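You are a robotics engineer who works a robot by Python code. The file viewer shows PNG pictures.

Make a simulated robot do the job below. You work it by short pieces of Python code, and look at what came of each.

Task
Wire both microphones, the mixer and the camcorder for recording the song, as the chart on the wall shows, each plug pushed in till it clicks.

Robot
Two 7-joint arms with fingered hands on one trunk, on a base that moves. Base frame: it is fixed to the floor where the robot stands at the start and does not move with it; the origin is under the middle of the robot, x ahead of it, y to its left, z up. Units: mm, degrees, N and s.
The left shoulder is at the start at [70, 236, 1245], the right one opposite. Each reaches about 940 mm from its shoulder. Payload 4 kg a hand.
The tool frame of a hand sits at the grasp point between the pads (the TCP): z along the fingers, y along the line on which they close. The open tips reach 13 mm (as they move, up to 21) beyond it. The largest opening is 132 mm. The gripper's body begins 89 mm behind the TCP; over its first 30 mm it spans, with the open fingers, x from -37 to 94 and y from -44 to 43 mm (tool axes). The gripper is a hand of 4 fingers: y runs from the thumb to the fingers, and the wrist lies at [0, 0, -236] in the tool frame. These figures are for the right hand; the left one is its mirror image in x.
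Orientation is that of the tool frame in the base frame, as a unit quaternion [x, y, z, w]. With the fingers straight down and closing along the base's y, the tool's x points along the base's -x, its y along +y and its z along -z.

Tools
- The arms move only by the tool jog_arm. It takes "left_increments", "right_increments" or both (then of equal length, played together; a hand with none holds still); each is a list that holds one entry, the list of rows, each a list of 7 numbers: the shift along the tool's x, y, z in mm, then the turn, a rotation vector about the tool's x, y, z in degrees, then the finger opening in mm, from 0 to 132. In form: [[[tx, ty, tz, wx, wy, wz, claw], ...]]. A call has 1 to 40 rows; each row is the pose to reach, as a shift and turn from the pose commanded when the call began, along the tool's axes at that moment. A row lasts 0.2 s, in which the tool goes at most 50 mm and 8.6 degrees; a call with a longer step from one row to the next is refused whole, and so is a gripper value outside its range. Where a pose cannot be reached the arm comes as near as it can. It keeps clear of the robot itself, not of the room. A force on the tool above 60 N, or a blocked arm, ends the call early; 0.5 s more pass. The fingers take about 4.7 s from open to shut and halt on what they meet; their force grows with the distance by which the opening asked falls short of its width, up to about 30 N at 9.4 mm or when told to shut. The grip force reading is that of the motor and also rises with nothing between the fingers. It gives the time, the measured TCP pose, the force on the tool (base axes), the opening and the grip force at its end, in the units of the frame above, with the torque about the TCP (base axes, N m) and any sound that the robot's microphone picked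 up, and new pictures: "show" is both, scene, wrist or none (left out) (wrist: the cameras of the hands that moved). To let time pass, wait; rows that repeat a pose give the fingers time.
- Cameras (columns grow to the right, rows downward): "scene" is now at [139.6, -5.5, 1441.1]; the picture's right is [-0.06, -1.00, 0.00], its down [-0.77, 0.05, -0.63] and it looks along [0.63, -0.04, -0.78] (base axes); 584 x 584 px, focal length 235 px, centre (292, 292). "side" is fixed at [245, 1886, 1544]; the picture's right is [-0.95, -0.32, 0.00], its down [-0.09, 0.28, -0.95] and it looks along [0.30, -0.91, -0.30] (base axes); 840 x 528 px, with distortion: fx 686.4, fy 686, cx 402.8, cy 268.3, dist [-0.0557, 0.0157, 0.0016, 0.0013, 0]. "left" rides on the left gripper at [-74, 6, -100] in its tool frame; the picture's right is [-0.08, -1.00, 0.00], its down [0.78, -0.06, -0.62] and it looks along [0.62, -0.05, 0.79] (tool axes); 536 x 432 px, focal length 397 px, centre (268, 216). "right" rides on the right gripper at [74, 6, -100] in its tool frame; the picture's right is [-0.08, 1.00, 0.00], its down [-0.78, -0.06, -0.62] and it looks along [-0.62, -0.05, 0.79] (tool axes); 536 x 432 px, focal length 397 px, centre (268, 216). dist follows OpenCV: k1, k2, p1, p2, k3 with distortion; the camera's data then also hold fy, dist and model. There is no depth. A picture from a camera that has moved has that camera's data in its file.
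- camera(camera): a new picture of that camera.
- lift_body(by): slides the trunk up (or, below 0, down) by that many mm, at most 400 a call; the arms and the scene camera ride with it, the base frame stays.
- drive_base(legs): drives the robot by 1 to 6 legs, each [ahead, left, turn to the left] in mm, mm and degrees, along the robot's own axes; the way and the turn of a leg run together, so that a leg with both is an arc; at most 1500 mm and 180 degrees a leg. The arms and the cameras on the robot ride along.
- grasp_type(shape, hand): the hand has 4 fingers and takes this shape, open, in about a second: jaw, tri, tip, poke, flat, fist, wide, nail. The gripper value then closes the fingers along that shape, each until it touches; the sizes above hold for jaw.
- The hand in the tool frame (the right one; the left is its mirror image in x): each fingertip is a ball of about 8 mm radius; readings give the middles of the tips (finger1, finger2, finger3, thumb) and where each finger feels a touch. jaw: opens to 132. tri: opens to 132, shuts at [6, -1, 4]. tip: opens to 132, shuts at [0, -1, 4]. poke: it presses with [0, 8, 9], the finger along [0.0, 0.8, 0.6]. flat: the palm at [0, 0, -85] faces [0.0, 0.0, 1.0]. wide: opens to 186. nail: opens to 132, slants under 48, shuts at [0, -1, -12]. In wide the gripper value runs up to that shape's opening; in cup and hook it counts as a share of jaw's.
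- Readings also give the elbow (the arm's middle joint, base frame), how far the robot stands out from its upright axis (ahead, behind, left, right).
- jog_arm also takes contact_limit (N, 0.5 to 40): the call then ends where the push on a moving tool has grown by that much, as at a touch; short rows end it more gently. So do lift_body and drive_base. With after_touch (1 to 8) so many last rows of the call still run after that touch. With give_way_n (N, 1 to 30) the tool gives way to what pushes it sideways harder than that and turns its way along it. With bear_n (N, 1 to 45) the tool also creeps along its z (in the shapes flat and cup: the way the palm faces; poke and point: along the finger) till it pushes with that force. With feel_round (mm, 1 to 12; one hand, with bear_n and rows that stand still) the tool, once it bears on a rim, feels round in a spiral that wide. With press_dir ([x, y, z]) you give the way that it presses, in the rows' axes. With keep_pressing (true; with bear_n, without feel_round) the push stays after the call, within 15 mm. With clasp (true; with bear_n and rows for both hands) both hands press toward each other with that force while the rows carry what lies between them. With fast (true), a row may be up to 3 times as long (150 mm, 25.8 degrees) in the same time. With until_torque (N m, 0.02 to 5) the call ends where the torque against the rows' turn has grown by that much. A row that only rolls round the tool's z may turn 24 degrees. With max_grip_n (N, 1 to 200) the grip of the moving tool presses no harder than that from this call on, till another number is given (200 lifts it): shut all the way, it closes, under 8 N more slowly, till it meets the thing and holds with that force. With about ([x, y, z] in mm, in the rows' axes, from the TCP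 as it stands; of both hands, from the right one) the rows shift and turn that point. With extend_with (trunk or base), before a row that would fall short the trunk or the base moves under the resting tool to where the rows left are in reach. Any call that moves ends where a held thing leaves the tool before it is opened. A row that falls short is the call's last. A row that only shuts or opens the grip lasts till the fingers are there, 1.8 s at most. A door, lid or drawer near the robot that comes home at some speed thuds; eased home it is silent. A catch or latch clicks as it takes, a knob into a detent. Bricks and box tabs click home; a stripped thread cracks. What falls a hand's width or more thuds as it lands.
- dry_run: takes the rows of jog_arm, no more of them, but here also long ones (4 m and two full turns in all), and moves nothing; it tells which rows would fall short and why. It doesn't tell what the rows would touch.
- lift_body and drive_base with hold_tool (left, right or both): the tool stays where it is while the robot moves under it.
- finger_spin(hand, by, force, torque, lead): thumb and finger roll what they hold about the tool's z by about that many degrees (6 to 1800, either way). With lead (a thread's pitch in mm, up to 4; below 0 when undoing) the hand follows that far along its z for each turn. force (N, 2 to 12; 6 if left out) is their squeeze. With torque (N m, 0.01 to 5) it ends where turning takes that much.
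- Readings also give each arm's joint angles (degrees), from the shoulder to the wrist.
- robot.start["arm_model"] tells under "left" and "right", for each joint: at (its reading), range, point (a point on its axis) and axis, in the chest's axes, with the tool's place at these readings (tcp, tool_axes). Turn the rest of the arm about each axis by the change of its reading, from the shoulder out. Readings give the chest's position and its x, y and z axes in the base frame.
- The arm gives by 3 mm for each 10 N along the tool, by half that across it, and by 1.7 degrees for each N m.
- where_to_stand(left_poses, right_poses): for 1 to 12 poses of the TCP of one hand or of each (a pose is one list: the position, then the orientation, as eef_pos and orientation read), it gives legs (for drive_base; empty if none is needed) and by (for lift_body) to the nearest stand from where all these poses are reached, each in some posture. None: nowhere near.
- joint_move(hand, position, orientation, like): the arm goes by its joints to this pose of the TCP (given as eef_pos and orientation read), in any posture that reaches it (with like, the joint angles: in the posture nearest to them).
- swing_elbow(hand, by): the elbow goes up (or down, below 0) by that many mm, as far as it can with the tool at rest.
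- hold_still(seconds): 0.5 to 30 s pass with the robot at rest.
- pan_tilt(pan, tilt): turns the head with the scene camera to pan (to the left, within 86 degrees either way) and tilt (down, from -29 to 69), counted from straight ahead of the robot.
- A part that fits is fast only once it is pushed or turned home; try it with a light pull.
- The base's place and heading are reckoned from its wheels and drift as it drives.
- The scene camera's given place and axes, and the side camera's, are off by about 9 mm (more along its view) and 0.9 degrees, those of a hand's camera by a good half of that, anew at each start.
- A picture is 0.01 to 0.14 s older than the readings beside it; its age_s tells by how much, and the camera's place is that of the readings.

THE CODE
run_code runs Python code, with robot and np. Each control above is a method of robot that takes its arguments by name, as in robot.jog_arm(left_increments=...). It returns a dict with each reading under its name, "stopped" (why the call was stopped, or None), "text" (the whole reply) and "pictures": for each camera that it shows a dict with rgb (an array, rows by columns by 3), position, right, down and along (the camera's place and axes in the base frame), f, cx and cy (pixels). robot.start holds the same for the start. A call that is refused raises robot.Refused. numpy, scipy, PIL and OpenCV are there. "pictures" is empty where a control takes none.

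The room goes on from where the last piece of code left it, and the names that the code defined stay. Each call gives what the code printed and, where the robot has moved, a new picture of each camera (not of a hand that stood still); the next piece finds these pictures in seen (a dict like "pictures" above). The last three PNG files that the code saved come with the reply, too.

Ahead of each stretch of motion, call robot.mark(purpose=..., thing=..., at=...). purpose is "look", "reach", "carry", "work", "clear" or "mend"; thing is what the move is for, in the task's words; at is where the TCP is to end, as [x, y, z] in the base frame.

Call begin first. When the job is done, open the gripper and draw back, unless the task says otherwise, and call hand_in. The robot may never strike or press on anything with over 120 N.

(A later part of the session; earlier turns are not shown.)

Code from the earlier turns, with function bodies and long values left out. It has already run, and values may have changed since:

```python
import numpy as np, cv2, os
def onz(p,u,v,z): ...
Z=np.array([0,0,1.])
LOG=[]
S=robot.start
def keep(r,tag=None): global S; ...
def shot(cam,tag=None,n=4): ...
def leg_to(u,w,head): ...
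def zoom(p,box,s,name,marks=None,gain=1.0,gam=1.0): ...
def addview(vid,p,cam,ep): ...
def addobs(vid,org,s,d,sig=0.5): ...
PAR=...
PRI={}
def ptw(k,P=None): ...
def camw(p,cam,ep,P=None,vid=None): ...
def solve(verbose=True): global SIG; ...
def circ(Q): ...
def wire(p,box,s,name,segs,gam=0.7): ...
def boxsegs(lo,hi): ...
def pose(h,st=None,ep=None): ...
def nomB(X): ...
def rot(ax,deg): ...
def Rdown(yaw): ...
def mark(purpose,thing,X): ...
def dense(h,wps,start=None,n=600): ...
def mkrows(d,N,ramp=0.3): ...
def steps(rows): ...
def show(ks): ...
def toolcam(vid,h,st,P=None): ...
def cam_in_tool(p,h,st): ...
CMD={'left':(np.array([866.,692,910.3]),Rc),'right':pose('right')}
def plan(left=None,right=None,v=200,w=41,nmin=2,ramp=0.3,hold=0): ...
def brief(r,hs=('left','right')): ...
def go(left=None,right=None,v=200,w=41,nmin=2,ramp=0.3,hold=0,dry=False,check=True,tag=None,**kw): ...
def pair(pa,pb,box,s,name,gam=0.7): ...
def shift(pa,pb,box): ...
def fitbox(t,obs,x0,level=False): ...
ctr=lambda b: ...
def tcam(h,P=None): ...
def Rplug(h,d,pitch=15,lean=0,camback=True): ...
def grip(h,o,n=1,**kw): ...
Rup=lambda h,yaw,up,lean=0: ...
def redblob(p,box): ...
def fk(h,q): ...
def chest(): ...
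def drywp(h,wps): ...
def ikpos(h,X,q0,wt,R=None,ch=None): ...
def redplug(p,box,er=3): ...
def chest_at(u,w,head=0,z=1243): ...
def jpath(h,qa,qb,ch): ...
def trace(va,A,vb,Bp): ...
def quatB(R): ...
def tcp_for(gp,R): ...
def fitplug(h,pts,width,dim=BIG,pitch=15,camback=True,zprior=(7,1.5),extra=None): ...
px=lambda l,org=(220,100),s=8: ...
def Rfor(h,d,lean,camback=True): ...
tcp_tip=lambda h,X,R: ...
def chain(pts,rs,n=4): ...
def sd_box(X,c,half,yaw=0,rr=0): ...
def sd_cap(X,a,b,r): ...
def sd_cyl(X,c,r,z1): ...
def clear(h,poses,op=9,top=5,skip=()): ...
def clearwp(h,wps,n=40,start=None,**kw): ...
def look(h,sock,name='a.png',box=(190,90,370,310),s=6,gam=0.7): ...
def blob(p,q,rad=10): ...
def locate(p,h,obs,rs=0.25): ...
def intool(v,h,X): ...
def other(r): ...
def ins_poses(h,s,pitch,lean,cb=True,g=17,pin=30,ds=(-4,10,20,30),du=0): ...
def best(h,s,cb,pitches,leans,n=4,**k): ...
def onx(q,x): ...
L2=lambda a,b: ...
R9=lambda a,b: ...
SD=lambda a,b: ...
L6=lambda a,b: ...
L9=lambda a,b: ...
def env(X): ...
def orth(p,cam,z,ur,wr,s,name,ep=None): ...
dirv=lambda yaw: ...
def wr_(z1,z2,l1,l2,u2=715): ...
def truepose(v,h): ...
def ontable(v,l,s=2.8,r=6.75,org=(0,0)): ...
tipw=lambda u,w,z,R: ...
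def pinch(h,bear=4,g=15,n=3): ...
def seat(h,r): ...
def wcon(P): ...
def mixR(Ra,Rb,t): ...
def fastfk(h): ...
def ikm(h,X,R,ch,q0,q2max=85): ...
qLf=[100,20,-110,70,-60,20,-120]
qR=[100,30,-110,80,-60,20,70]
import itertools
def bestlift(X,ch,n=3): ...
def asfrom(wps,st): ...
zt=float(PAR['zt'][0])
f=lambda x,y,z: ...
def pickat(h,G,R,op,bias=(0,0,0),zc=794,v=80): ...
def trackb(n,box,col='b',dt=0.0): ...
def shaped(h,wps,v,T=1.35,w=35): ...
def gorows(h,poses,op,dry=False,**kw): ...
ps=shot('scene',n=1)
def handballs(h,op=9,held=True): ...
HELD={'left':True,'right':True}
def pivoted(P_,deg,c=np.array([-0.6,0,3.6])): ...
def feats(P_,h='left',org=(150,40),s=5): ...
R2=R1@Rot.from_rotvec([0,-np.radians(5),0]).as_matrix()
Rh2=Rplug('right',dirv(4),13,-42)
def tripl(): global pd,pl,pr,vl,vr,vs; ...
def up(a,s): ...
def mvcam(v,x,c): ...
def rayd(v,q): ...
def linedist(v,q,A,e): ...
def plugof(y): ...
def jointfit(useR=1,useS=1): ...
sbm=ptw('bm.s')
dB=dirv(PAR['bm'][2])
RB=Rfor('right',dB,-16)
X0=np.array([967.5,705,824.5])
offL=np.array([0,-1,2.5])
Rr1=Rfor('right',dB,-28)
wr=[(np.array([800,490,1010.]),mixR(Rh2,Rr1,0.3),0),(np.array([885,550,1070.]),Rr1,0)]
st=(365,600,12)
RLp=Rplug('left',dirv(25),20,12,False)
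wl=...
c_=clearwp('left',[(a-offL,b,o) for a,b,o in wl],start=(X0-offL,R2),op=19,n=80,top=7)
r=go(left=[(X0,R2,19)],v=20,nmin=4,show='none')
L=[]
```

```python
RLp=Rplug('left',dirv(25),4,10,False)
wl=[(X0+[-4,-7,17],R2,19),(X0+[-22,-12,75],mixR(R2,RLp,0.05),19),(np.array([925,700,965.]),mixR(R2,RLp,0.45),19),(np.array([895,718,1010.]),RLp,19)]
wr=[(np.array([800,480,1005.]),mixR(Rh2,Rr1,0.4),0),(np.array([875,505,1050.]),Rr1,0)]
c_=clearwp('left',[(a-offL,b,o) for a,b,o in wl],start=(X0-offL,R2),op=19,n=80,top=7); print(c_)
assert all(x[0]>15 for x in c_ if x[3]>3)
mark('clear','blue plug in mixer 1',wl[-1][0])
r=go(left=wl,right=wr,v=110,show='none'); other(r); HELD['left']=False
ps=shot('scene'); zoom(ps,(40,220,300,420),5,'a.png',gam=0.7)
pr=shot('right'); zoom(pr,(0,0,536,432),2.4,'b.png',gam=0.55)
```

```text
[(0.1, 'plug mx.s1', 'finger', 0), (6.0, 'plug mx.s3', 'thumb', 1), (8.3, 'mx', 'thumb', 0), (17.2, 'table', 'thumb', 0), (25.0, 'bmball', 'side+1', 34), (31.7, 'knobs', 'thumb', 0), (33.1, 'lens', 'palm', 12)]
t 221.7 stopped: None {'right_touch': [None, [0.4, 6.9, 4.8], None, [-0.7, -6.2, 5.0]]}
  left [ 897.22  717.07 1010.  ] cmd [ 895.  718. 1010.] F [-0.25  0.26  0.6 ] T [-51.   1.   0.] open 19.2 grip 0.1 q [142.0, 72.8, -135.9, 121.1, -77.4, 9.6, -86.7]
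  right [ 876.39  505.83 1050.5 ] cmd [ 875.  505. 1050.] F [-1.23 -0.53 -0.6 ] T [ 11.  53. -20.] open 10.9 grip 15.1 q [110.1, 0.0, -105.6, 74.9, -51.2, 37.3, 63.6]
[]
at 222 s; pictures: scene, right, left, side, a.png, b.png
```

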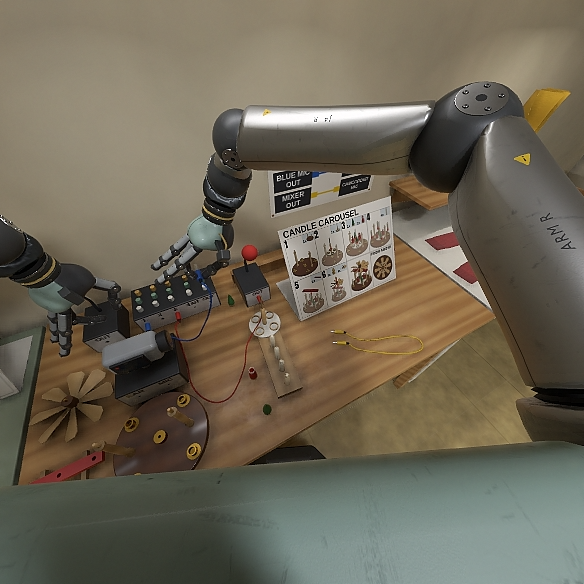

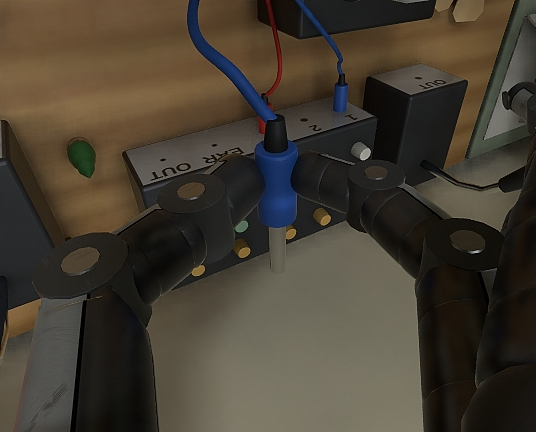

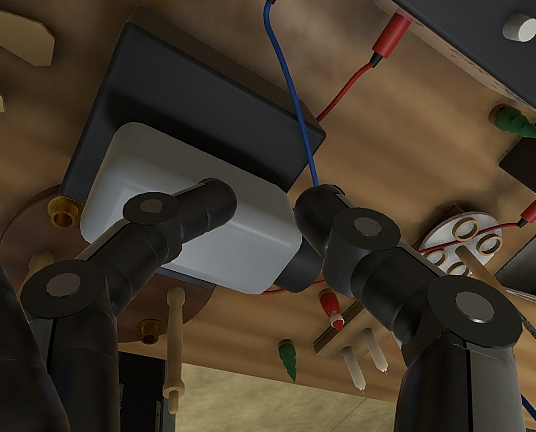

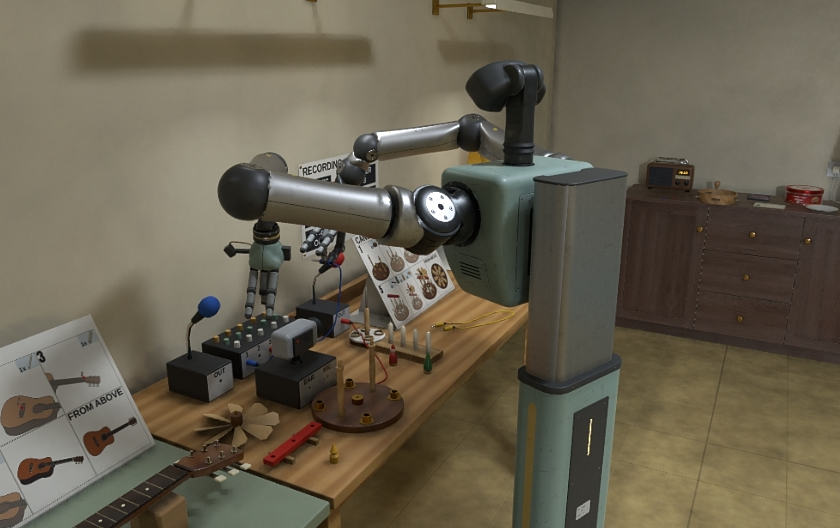

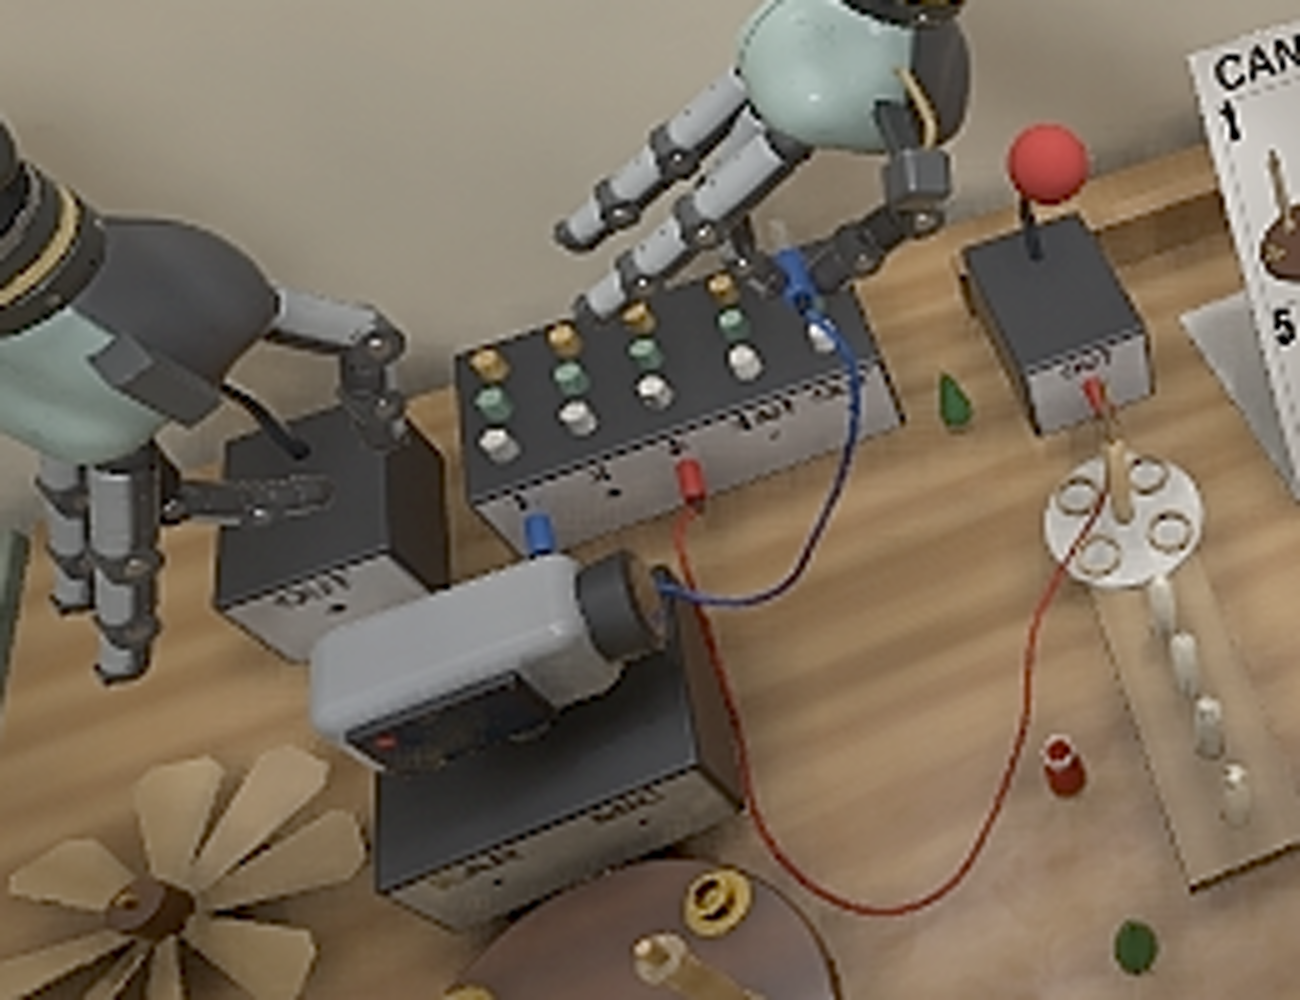

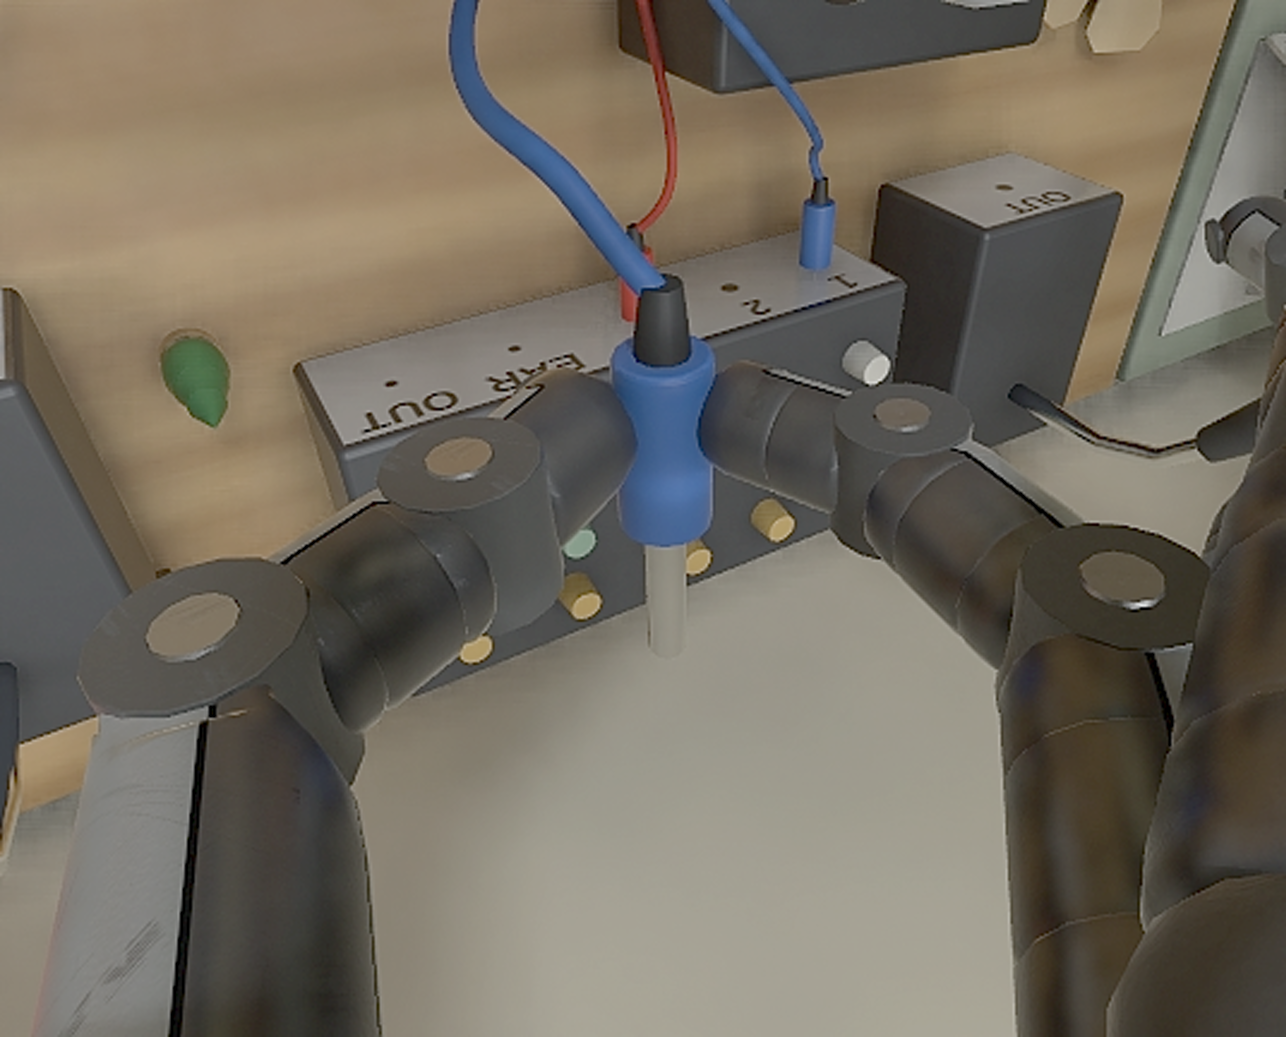

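```python
v=camw(LOG[88][2],'scene',2); g0=onz(v,138,315,zt); g1=onz(v,121,222,1046); print(g0,g1)
st=(365,600,11); c0,R0=chest(); h0=np.degrees(np.arctan2(R0[1,0],R0[0,0]))
ride=[]
for t in np.linspace(0,1,12):
    Q=rot(Z,t*(st[2]-h0)); c=c0+t*(np.array([st[0],st[1],c0[2]])-c0); ride.append((c+Q@(CMD['left'][0]-c0),Q@CMD['left'][1]))
c_=clear('left',ride,op=19); print(c_,ride[-1][0])
B=np.array([ride[-1][0]+ride[-1][1]@b[1] for b in handballs('left',19)]); print(B.min(0),B.max(0))
dmin=min(np.linalg.norm(B-(g0+t*(g1-g0)+[0,w_,0]),axis=1).min() for t in np.linspace(0,1,15) for w_ in(0,40,80)); print(dmin)
assert c_[0][0]>25 and dmin>60
leg=leg_to(st[0]-1,st[1]-3,S['robot x, y, heading'][2]+st[2]-h0); print(leg)
mark('carry','blue plug to blue mic OUT',tcp_tip('right',sbm,RB))
keep(robot.drive_base(legs=[leg],hold_tool='right'))
print(S['robot x, y, heading'],S.get('stopped'))
PAR['ep4']=PAR['ep3'].copy(); PRI['ep4']=PRI['ep2']; EP=4
for h in('left','right'): CMD[h]=pose(h); print(h,CMD[h][0],S[h+'_joint angles'])
print(chest())
P13={c:shot(c) for c in('scene','right','left')}
zoom(P13['scene'],(220,200,500,460),5,'a.png',gam=0.7); zoom(P13['right'],(0,0,536,432),2.8,'b.png',gam=0.55)
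```

```text
[ 941.06 1073.37  782.15] [1086.08 1041.95 1046.  ]
[(54.0, 'cambody', 'finger', 1), (74.7, 'bmball', 'thumb', 3), (90.0, 'lens', 'thumb', 0), (140.1, 'cc', 'finger', 0), (166.1, 'knobs', 'thumb', 0)] [ 735.82 1064.22 1010.  ]
[ 634.9  1028.03 1002.31] [ 767.92 1140.26 1241.85]
275.0207158828609
[37.05791153930938, 60.06098863248742, 34.082765068700226]
[461.7, 517.0, 1.7] None
left [ 740.91 1062.65 1010.3 ] [142.0, 73.0, -135.9, 120.9, -77.5, 9.6, -87.0]
right [ 874.9   503.76 1050.2 ] [118.6, 63.1, -109.0, 121.1, -60.5, 22.3, 73.5]
(array([ 369.33,  595.46, 1242.7 ]), array([[ 0.98, -0.19,  0.  ],
       [ 0.19,  0.98,  0.  ],
       [-0.  , -0.  ,  1.  ]]))
at 227 s; pictures: scene, left, side, a.png, b.png
```

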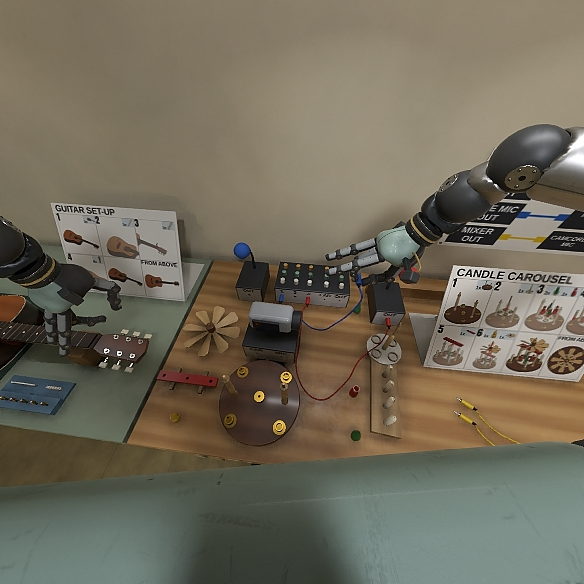

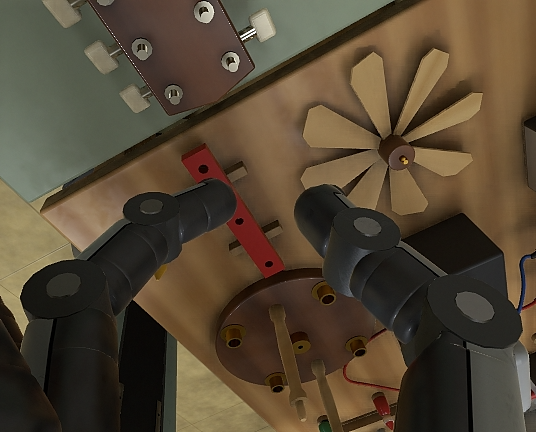

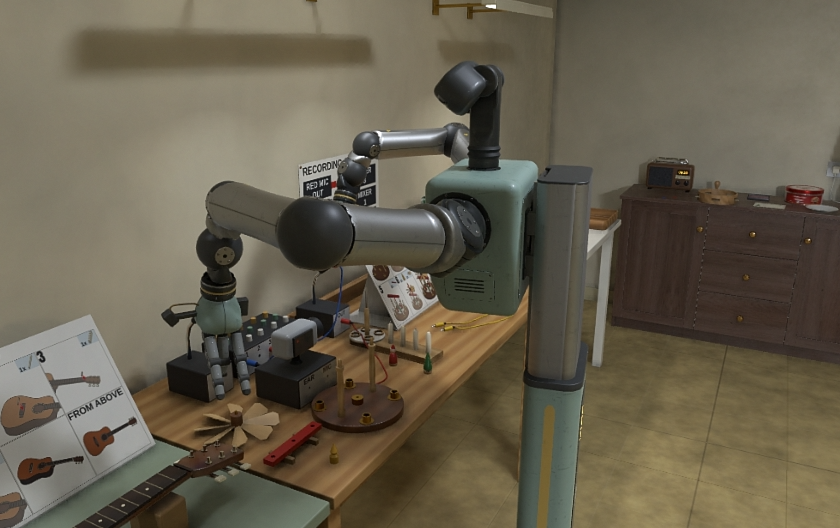

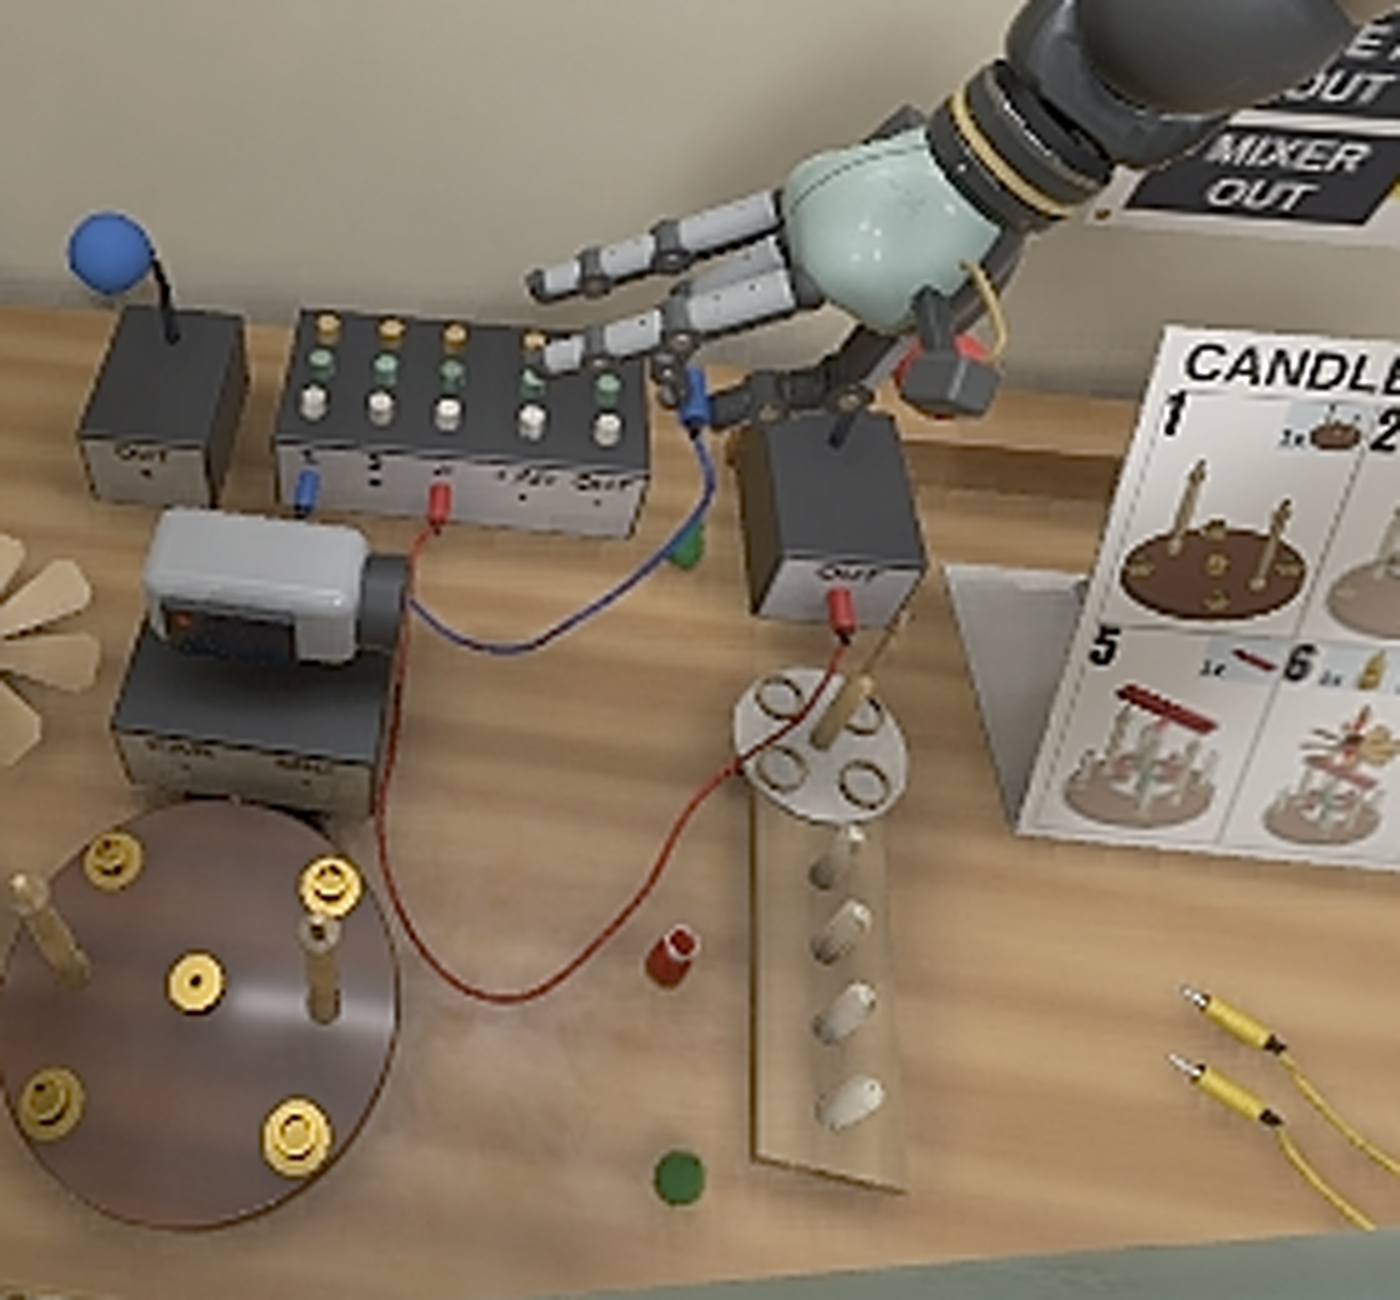

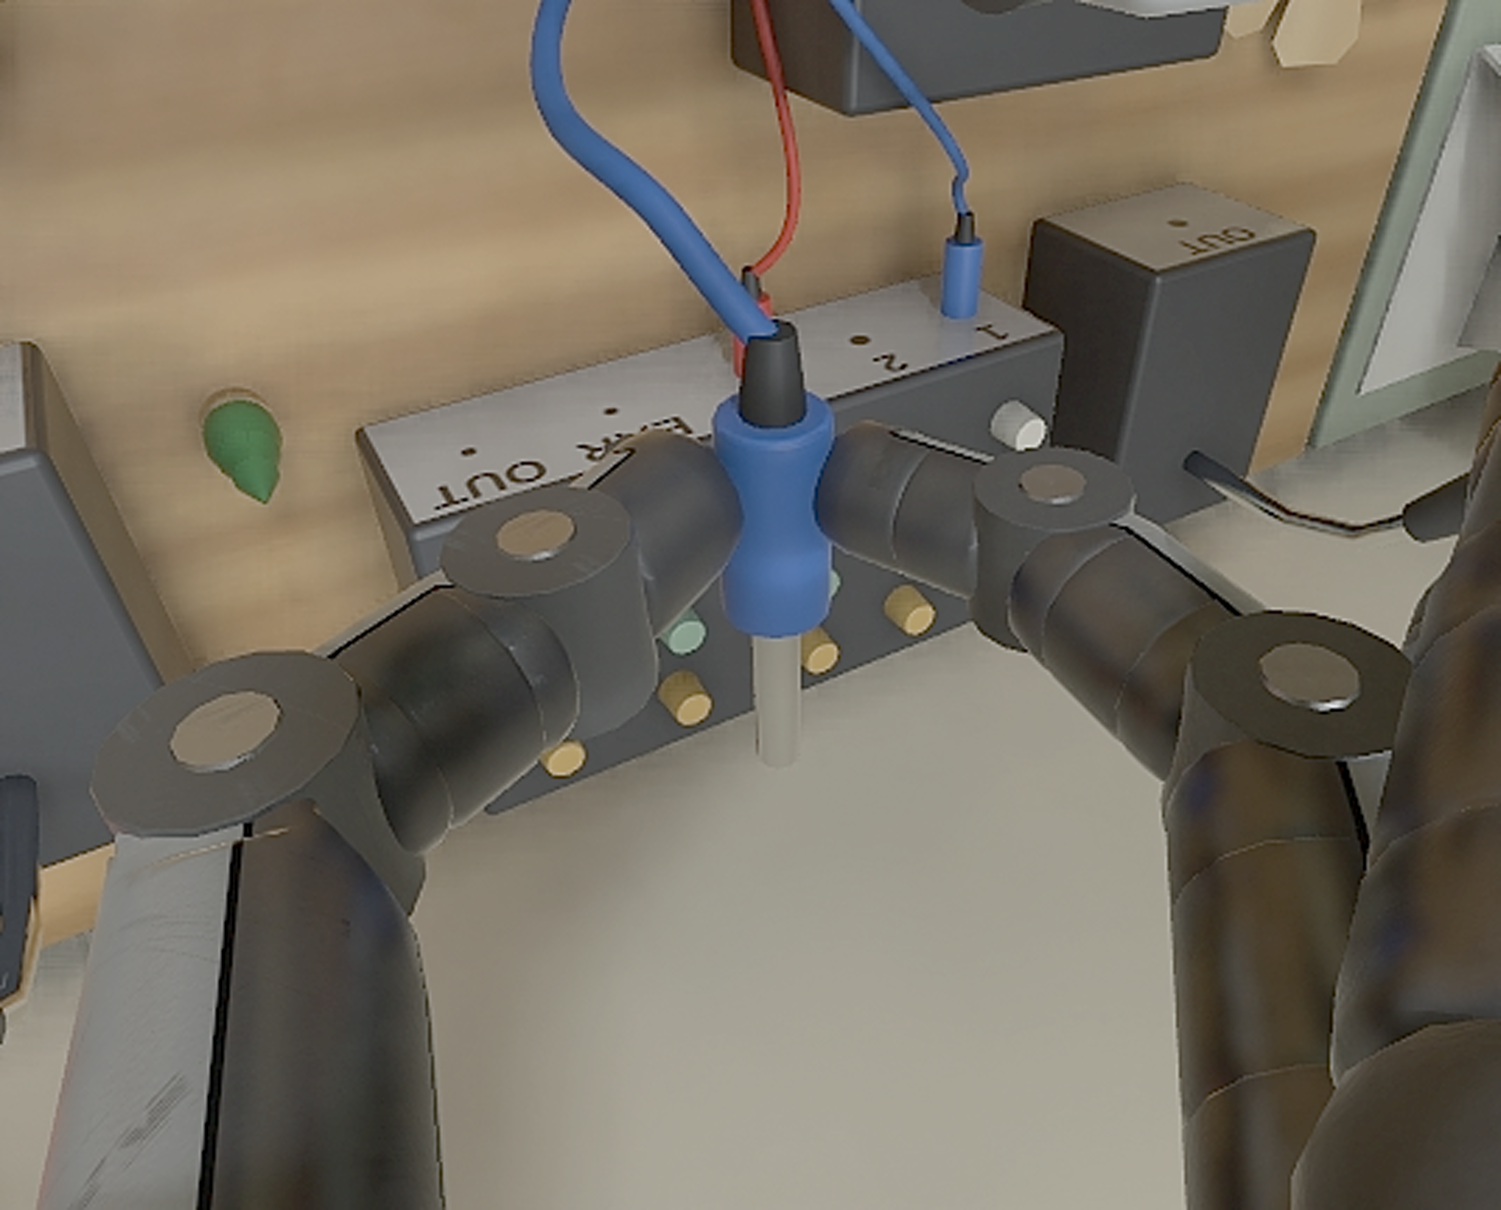

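```python
for c in P13: addview(c+'13',P13[c],c,4)
addobs('scene13',(220,200),5,{'blueball':(110,253),'bm.s':(147,472),'mx.s2':(374,482),'mx.sEAR':(523,496),'mx.sOUT':(597,503),'hub':(195,981),'signBL':(1019,832),'signTL':(1165,326),'cc2.sEAR':(187,768)})
addobs('right13',(0,0),2.8,{'bm.s':(1178,223),'mx.s2':(859,340),'mx.sEAR':(611,411),'mx.sOUT':(468,452),'tree2':(265,501),'ko3':(820,657),'ko2':(916,619),'ko4':(692,708),'ko5':(564,760)})
addobs('left13',(0,0),1,{'hole1':(203.5,168.5),'hole2':(239.5,221.5),'hole3':(269.5,264.5)},sig=1)
import io,contextlib
def qsolve():
    b=io.StringIO()
    with contextlib.redirect_stdout(b): solve()
    print('\n'.join(b.getvalue().split('\n')[-4:]))
qsolve(); show(['ep4','bm','p:blueball','cc2'])
for h in('left','right'): CMD[h]=pose(h)
sbm=ptw('bm.s'); dB=dirv(PAR['bm'][2]); print(CMD['right'][0])
print([(b[0],np.round(b[1]).tolist(),round(float(b[2]),1)) for b in handballs('right',12) if b[0] in('wrist','palm')])
HELD['right']=False
for le in(0,-4,-8,-11,-14,-17):
    RB=Rfor('right',dB,le)
    print(le,clear('right',[(tcp_tip('right',sbm+[d,0,0],RB),RB) for d in(-6,5,15)],op=12,top=4))
for le in(-14,-17,-20,-24):
  for pi in(6,9):
    RB=Rplug('right',dB,pi,le); print(le,pi,clear('right',[(sbm+[d-30-18.5,0,0]-RB@[0,-1,3.6],RB) for d in(15,30)],op=17,top=4))
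HELD['right']=True
```

```text
scene13 rms 0.29 []
right13 rms 0.25 []
left13 rms 0.14 []

ep4 [-0.41, -5.11, -1.09] [1.49 1.43 0.14]
bm [974.91, 818.21, -0.13] [1.75 1.51 0.2 ]
p:blueball [989.54, 818.58, 1002.5] [1.97 1.52 0.98]
cc2 [769.89, 712.96, -1.18] [1.57 1.37 0.2 ]
[ 874.35  503.2  1050.2 ]
[('palm', [0, 12, -118], 33.0), ('palm', [0, -12, -118], 33.0), ('palm', [12, 15, -112], 27.0), ('palm', [-12, 15, -112], 27.0), ('palm', [10, -15, -115], 27.0), ('palm', [-10, -15, -115], 27.0), ('palm', [0, 0, -145], 36.0), ('palm', [-40, -10, -115], 13.0), ('palm', [-40, -10, -133], 13.0), ('wrist', [0, 0, -160], 34.0), ('wrist', [0, 0, -180], 33.0), ('wrist', [0, 0, -200], 33.0), ('wrist', [0, 0, -236], 44.0)]
0 [(-8.5, 'bmball', 'wrist', 2), (9.9, 'fan', 'side+1', 0), (13.2, 'cc', 'thumb', 0), (15.6, 'bm', 'side-1', 2)]
-4 [(-7.0, 'bmball', 'wrist', 2), (12.9, 'cc', 'thumb', 0), (15.4, 'fan', 'side+1', 0), (15.5, 'bm', 'side-1', 2)]
-8 [(-2.5, 'bmball', 'wrist', 2), (12.5, 'cc', 'thumb', 0), (15.3, 'bm', 'side-1', 2), (19.5, 'cambody', 'cam', 0)]
-11 [(2.5, 'bmball', 'wrist', 2), (12.5, 'cc', 'thumb', 0), (13.7, 'cambody', 'cam', 0), (15.1, 'bm', 'side-1', 2)]
-14 [(7.9, 'cambody', 'cam', 0), (8.1, 'bmball', 'wrist', 2), (12.5, 'cc', 'thumb', 0), (15.3, 'bm', 'side-1', 2)]
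-17 [(2.2, 'cambody', 'cam', 0), (12.4, 'cc', 'thumb', 0), (14.1, 'bmball', 'wrist', 2), (15.9, 'bm', 'side-1', 2)]
-14 6 [(8.5, 'bmball', 'wrist', 1), (9.3, 'bm', 'thumb', 1), (15.4, 'cambody', 'cam', 0), (24.8, 'cc', 'thumb', 0)]
-14 9 [(9.3, 'bm', 'thumb', 1), (15.2, 'bmball', 'wrist', 1), (16.5, 'cambody', 'cam', 0), (22.3, 'cc', 'thumb', 0)]
-17 6 [(9.3, 'bm', 'thumb', 1), (10.1, 'cambody', 'cam', 0), (14.2, 'bmball', 'wrist', 1), (24.0, 'table', 'thumb', 0)]
-17 9 [(9.3, 'bm', 'thumb', 1), (11.4, 'cambody', 'cam', 0), (20.4, 'bmball', 'wrist', 1), (22.3, 'cc', 'thumb', 0)]
-20 6 [(4.8, 'cambody', 'cam', 0), (9.3, 'bm', 'thumb', 1), (20.5, 'bmball', 'wrist', 1), (23.2, 'table', 'thumb', 0)]
-20 9 [(6.4, 'cambody', 'cam', 0), (9.3, 'bm', 'thumb', 1), (22.3, 'cc', 'thumb', 0), (23.2, 'table', 'thumb', 0)]
-24 6 [(-2.0, 'cambody', 'cam', 0), (9.3, 'bm', 'thumb', 1), (22.1, 'table', 'thumb', 0), (24.8, 'cc', 'thumb', 0)]
-24 9 [(-0.1, 'cambody', 'cam', 0), (9.3, 'bm', 'thumb', 1), (21.7, 'cc', 'thumb', 0), (22.1, 'table', 'thumb', 0)]
at 227 s; pictures: none, as the robot has not moved
```

```python
RB=Rfor('right',dB,-12); DB=tcp_tip('right',sbm+[-8,0,0],RB); print(DB)
wr=[(np.array([915,620,980.]),Rplug('right',dirv(2),8,-22),0),(np.array([922,750,925.]),Rplug('right',dirv(2),9,-14),0),(np.array([918,820,895.]),Rplug('right',dirv(3),7,-10),0),(DB+[-1,2,22],mixR(RB,Rplug('right',dirv(3),7,-10),0.4),0),(DB,RB,0)]
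print(clearwp('right',wr,op=12,n=100,top=8)); go(right=wr,v=130,dry=True)
```

```text
[920.7  817.76 825.37]
[(7.6, 'bm', 'held', 99), (9.9, 'cc', 'thumb', 97), (11.7, 'cambody', 'cam', 99), (12.3, 'bmball', 'palm', 86), (26.3, 'fan', 'side+1', 99), (27.6, 'table', 'thumb', 99), (46.1, 'lens', 'held', 42), (55.0, 'plug mx.s1', 'thumb', 99)]
['every row is in reach']
at 227 s; pictures: scene, side
```

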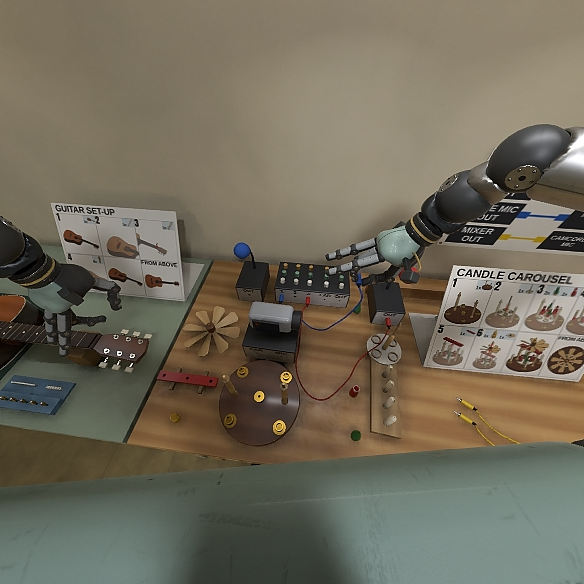

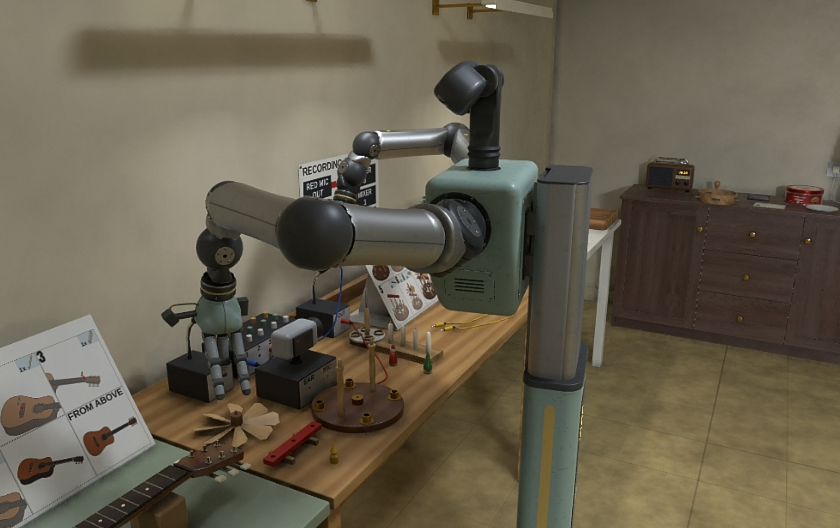

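```python
mark('carry','blue plug to blue mic OUT',DB)
r=go(right=wr[:3],v=140,show='none'); other(r)
pr=shot('right'); zoom(pr,(0,0,536,432),2.8,'b.png',gam=0.55)
ps=shot('scene'); zoom(ps,(170,210,380,400),6,'a.png',gam=0.6)
pl=shot('left'); zoom(pl,(280,20,536,400),3,'c.png',gam=0.55)
```

```text
t 231.3 stopped: None {'right_touch': [None, [0.4, 7.2, 5.4], None, [-0.4, -6.8, 5.2]]}
  right [918.03 820.62 896.  ] cmd [918. 820. 895.] F [0.03 0.41 0.5 ] T [  8.  12. -20.] open 10.9 grip 14.9 q [99.2, -5.0, -113.1, 71.9, -58.9, 9.1, 88.7]
[]
at 231 s; pictures: scene, right, side, b.png, a.png, c.png
```

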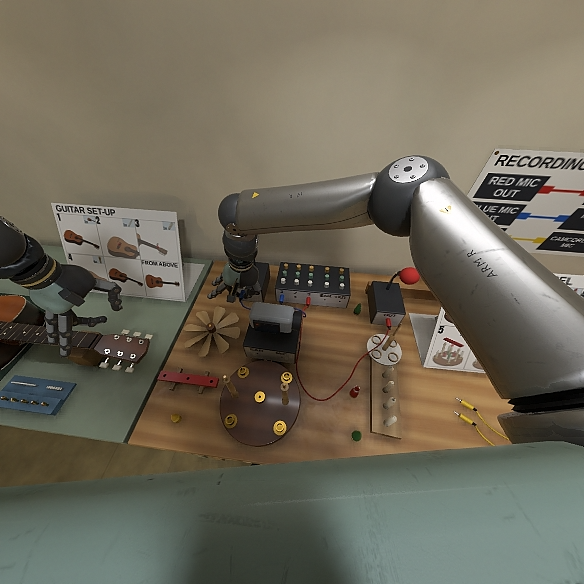

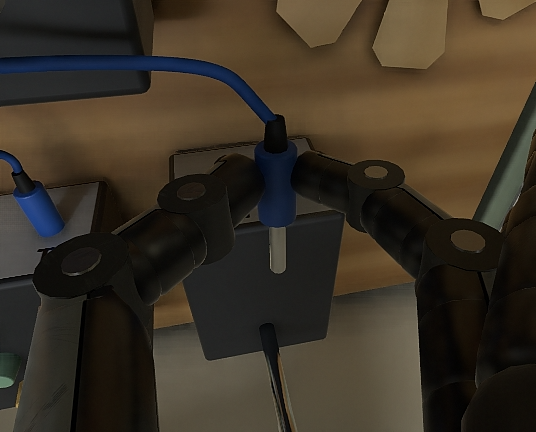

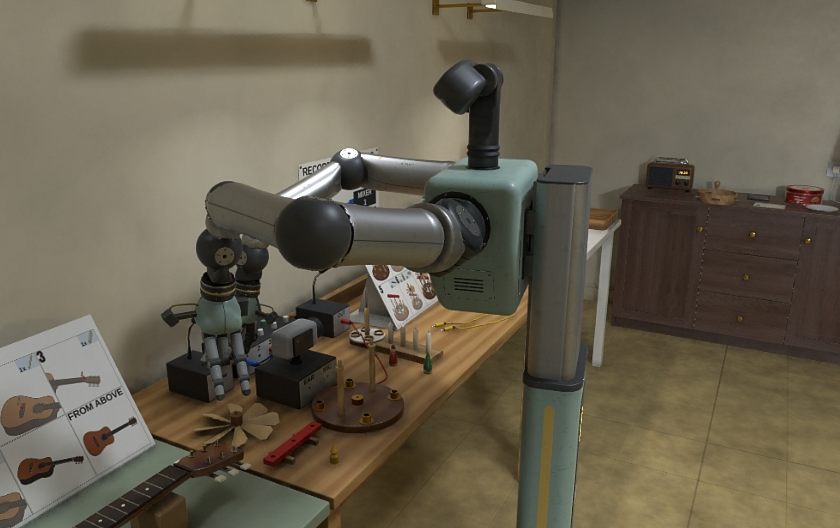

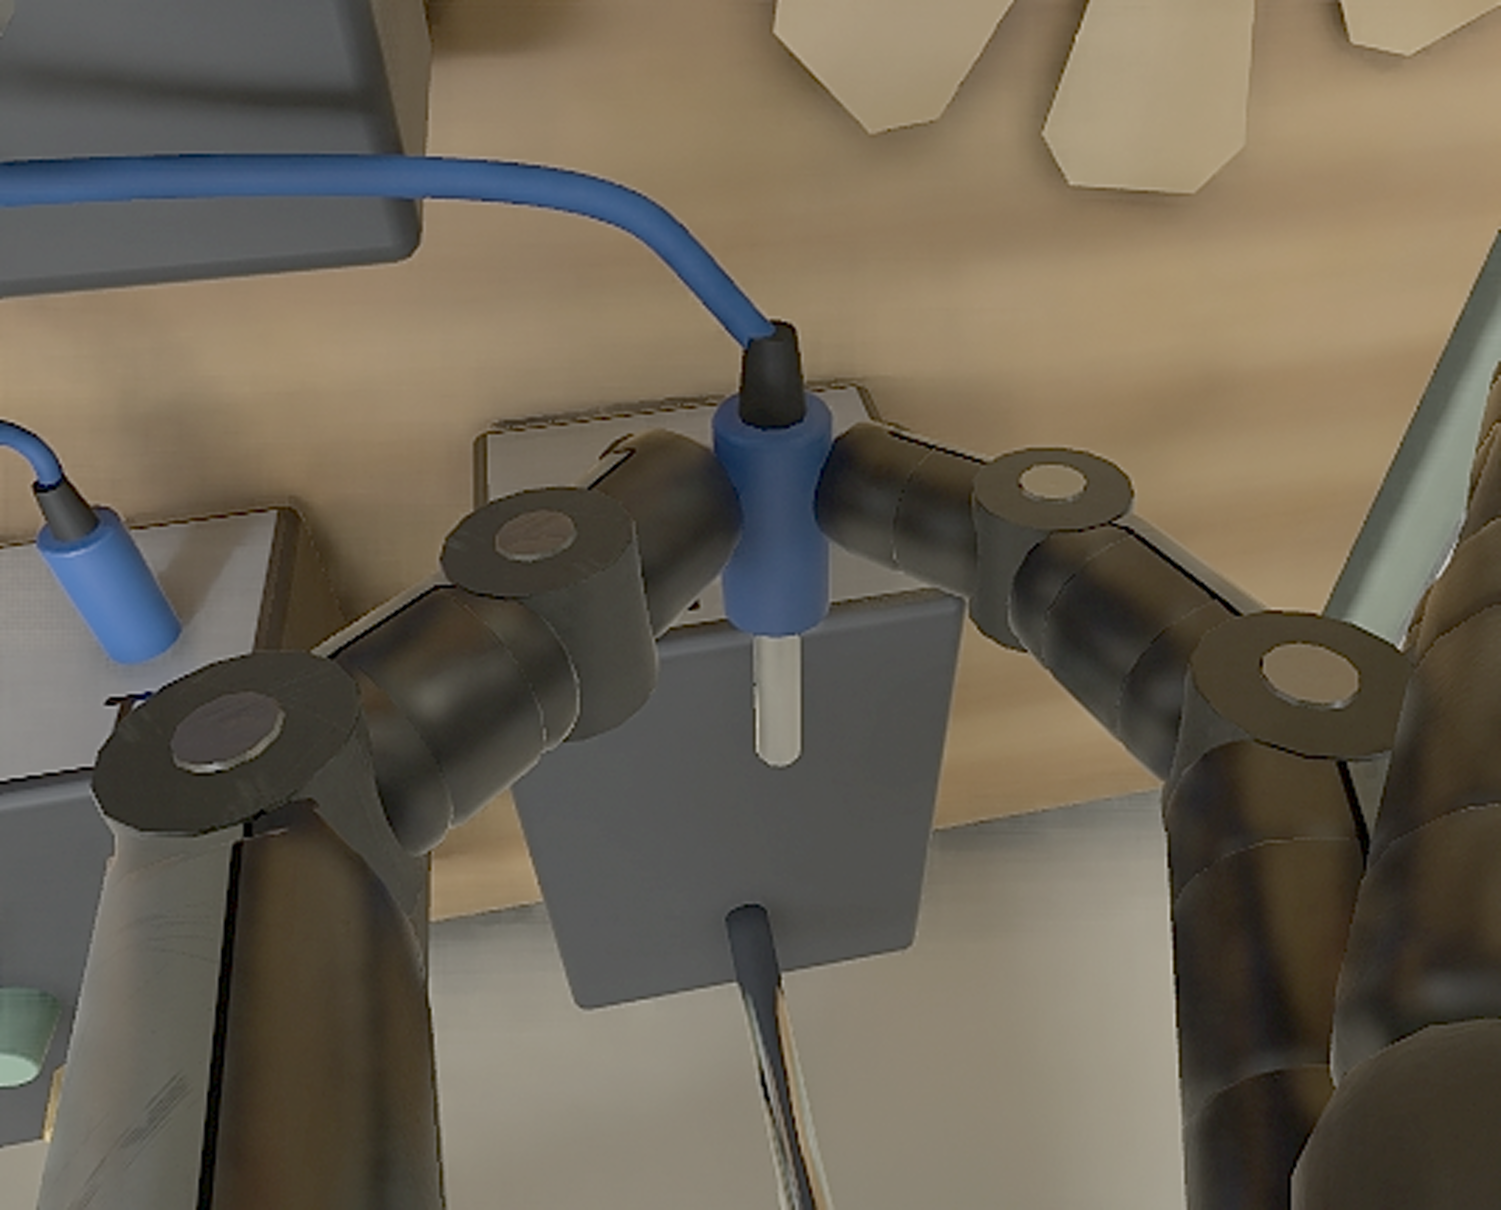

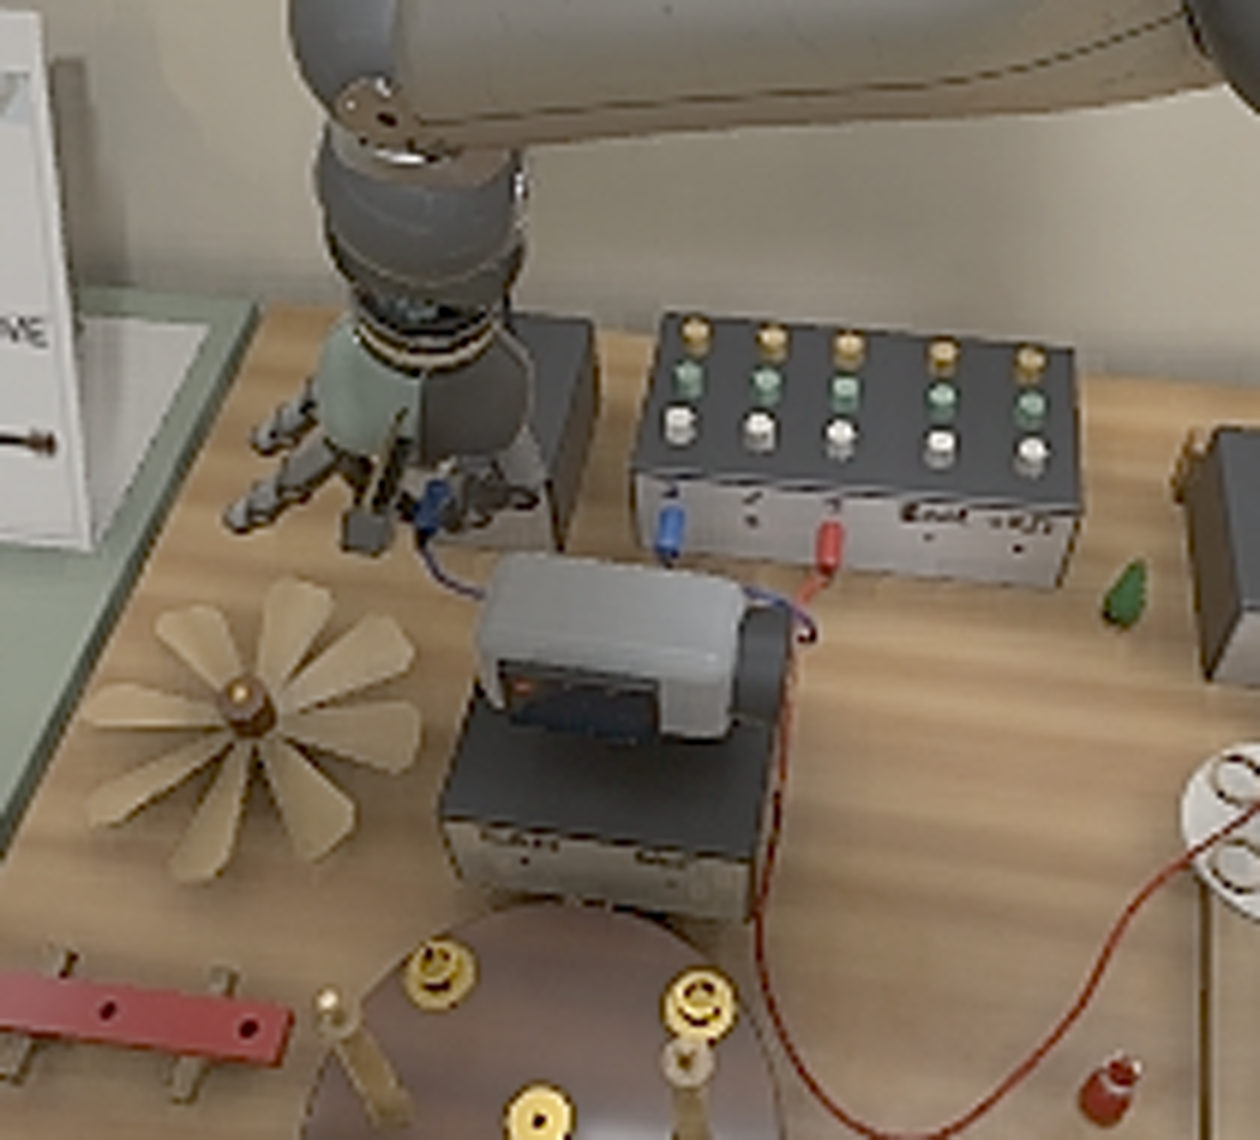

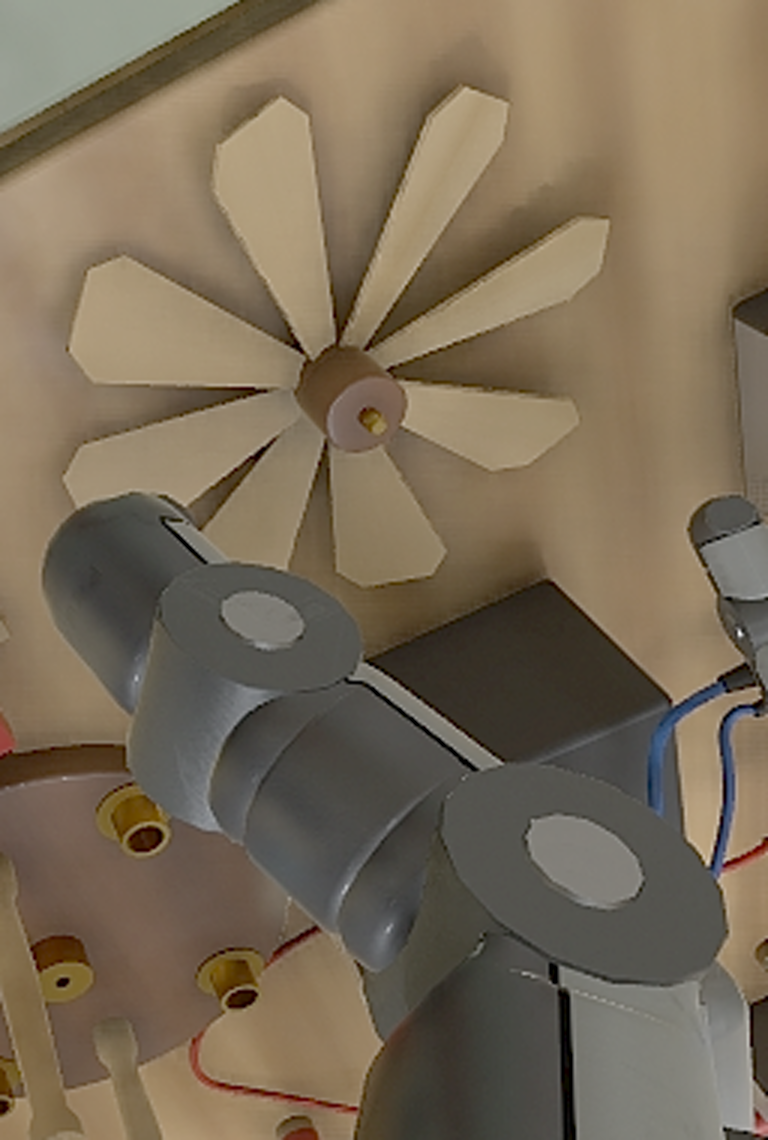

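```python
v=locate(pr,'right',{'bm.FRb':(472,430,1),'bm.FLb':(866,381,1),'bm.FLt':(966,594,1),'bm.BRt':(580,1010,1),'bm.BLt':(913,946,1),'mx.FLb':(295,503,1),'cc2.BLt':(418,261,1.5)})
Xt,Rt=truepose(v,'right'); offR=CMD['right'][0]-Xt; print(offR)
assert np.abs(offR).max()<4
r=go(right=[(a+0.7*offR,b,o) for a,b,o in wr[3:]],v=55,show='none'); other(r)
pr=look('right',sbm,box=(170,100,370,340)); zoom(pr,(0,0,536,432),2.8,'b.png',gam=0.55)
pl=shot('left'); zoom(pl,(436,160,536,290),8,'c.png',gam=0.55)
```

```text
camera offset [ -32.84  -95.15 -161.13  -10.71   32.61  -11.05] +- [0.27 0.25 0.1 ] res [[-44.3, -16.7], [-194.3, -4.9], [35.0, 12.4], [-3.5, -52.7], [28.8, 26.6], [39.0, -51.8], [108.1, 77.5]]
[50.06 79.63 95.51]
Traceback (most recent call last):
  File "code146", line 3, in <module>
    assert np.abs(offR).max()<4
           ^^^^^^^^^^^^^^^^^^^^
AssertionError
at 231 s; pictures: none, as the robot has not moved
```

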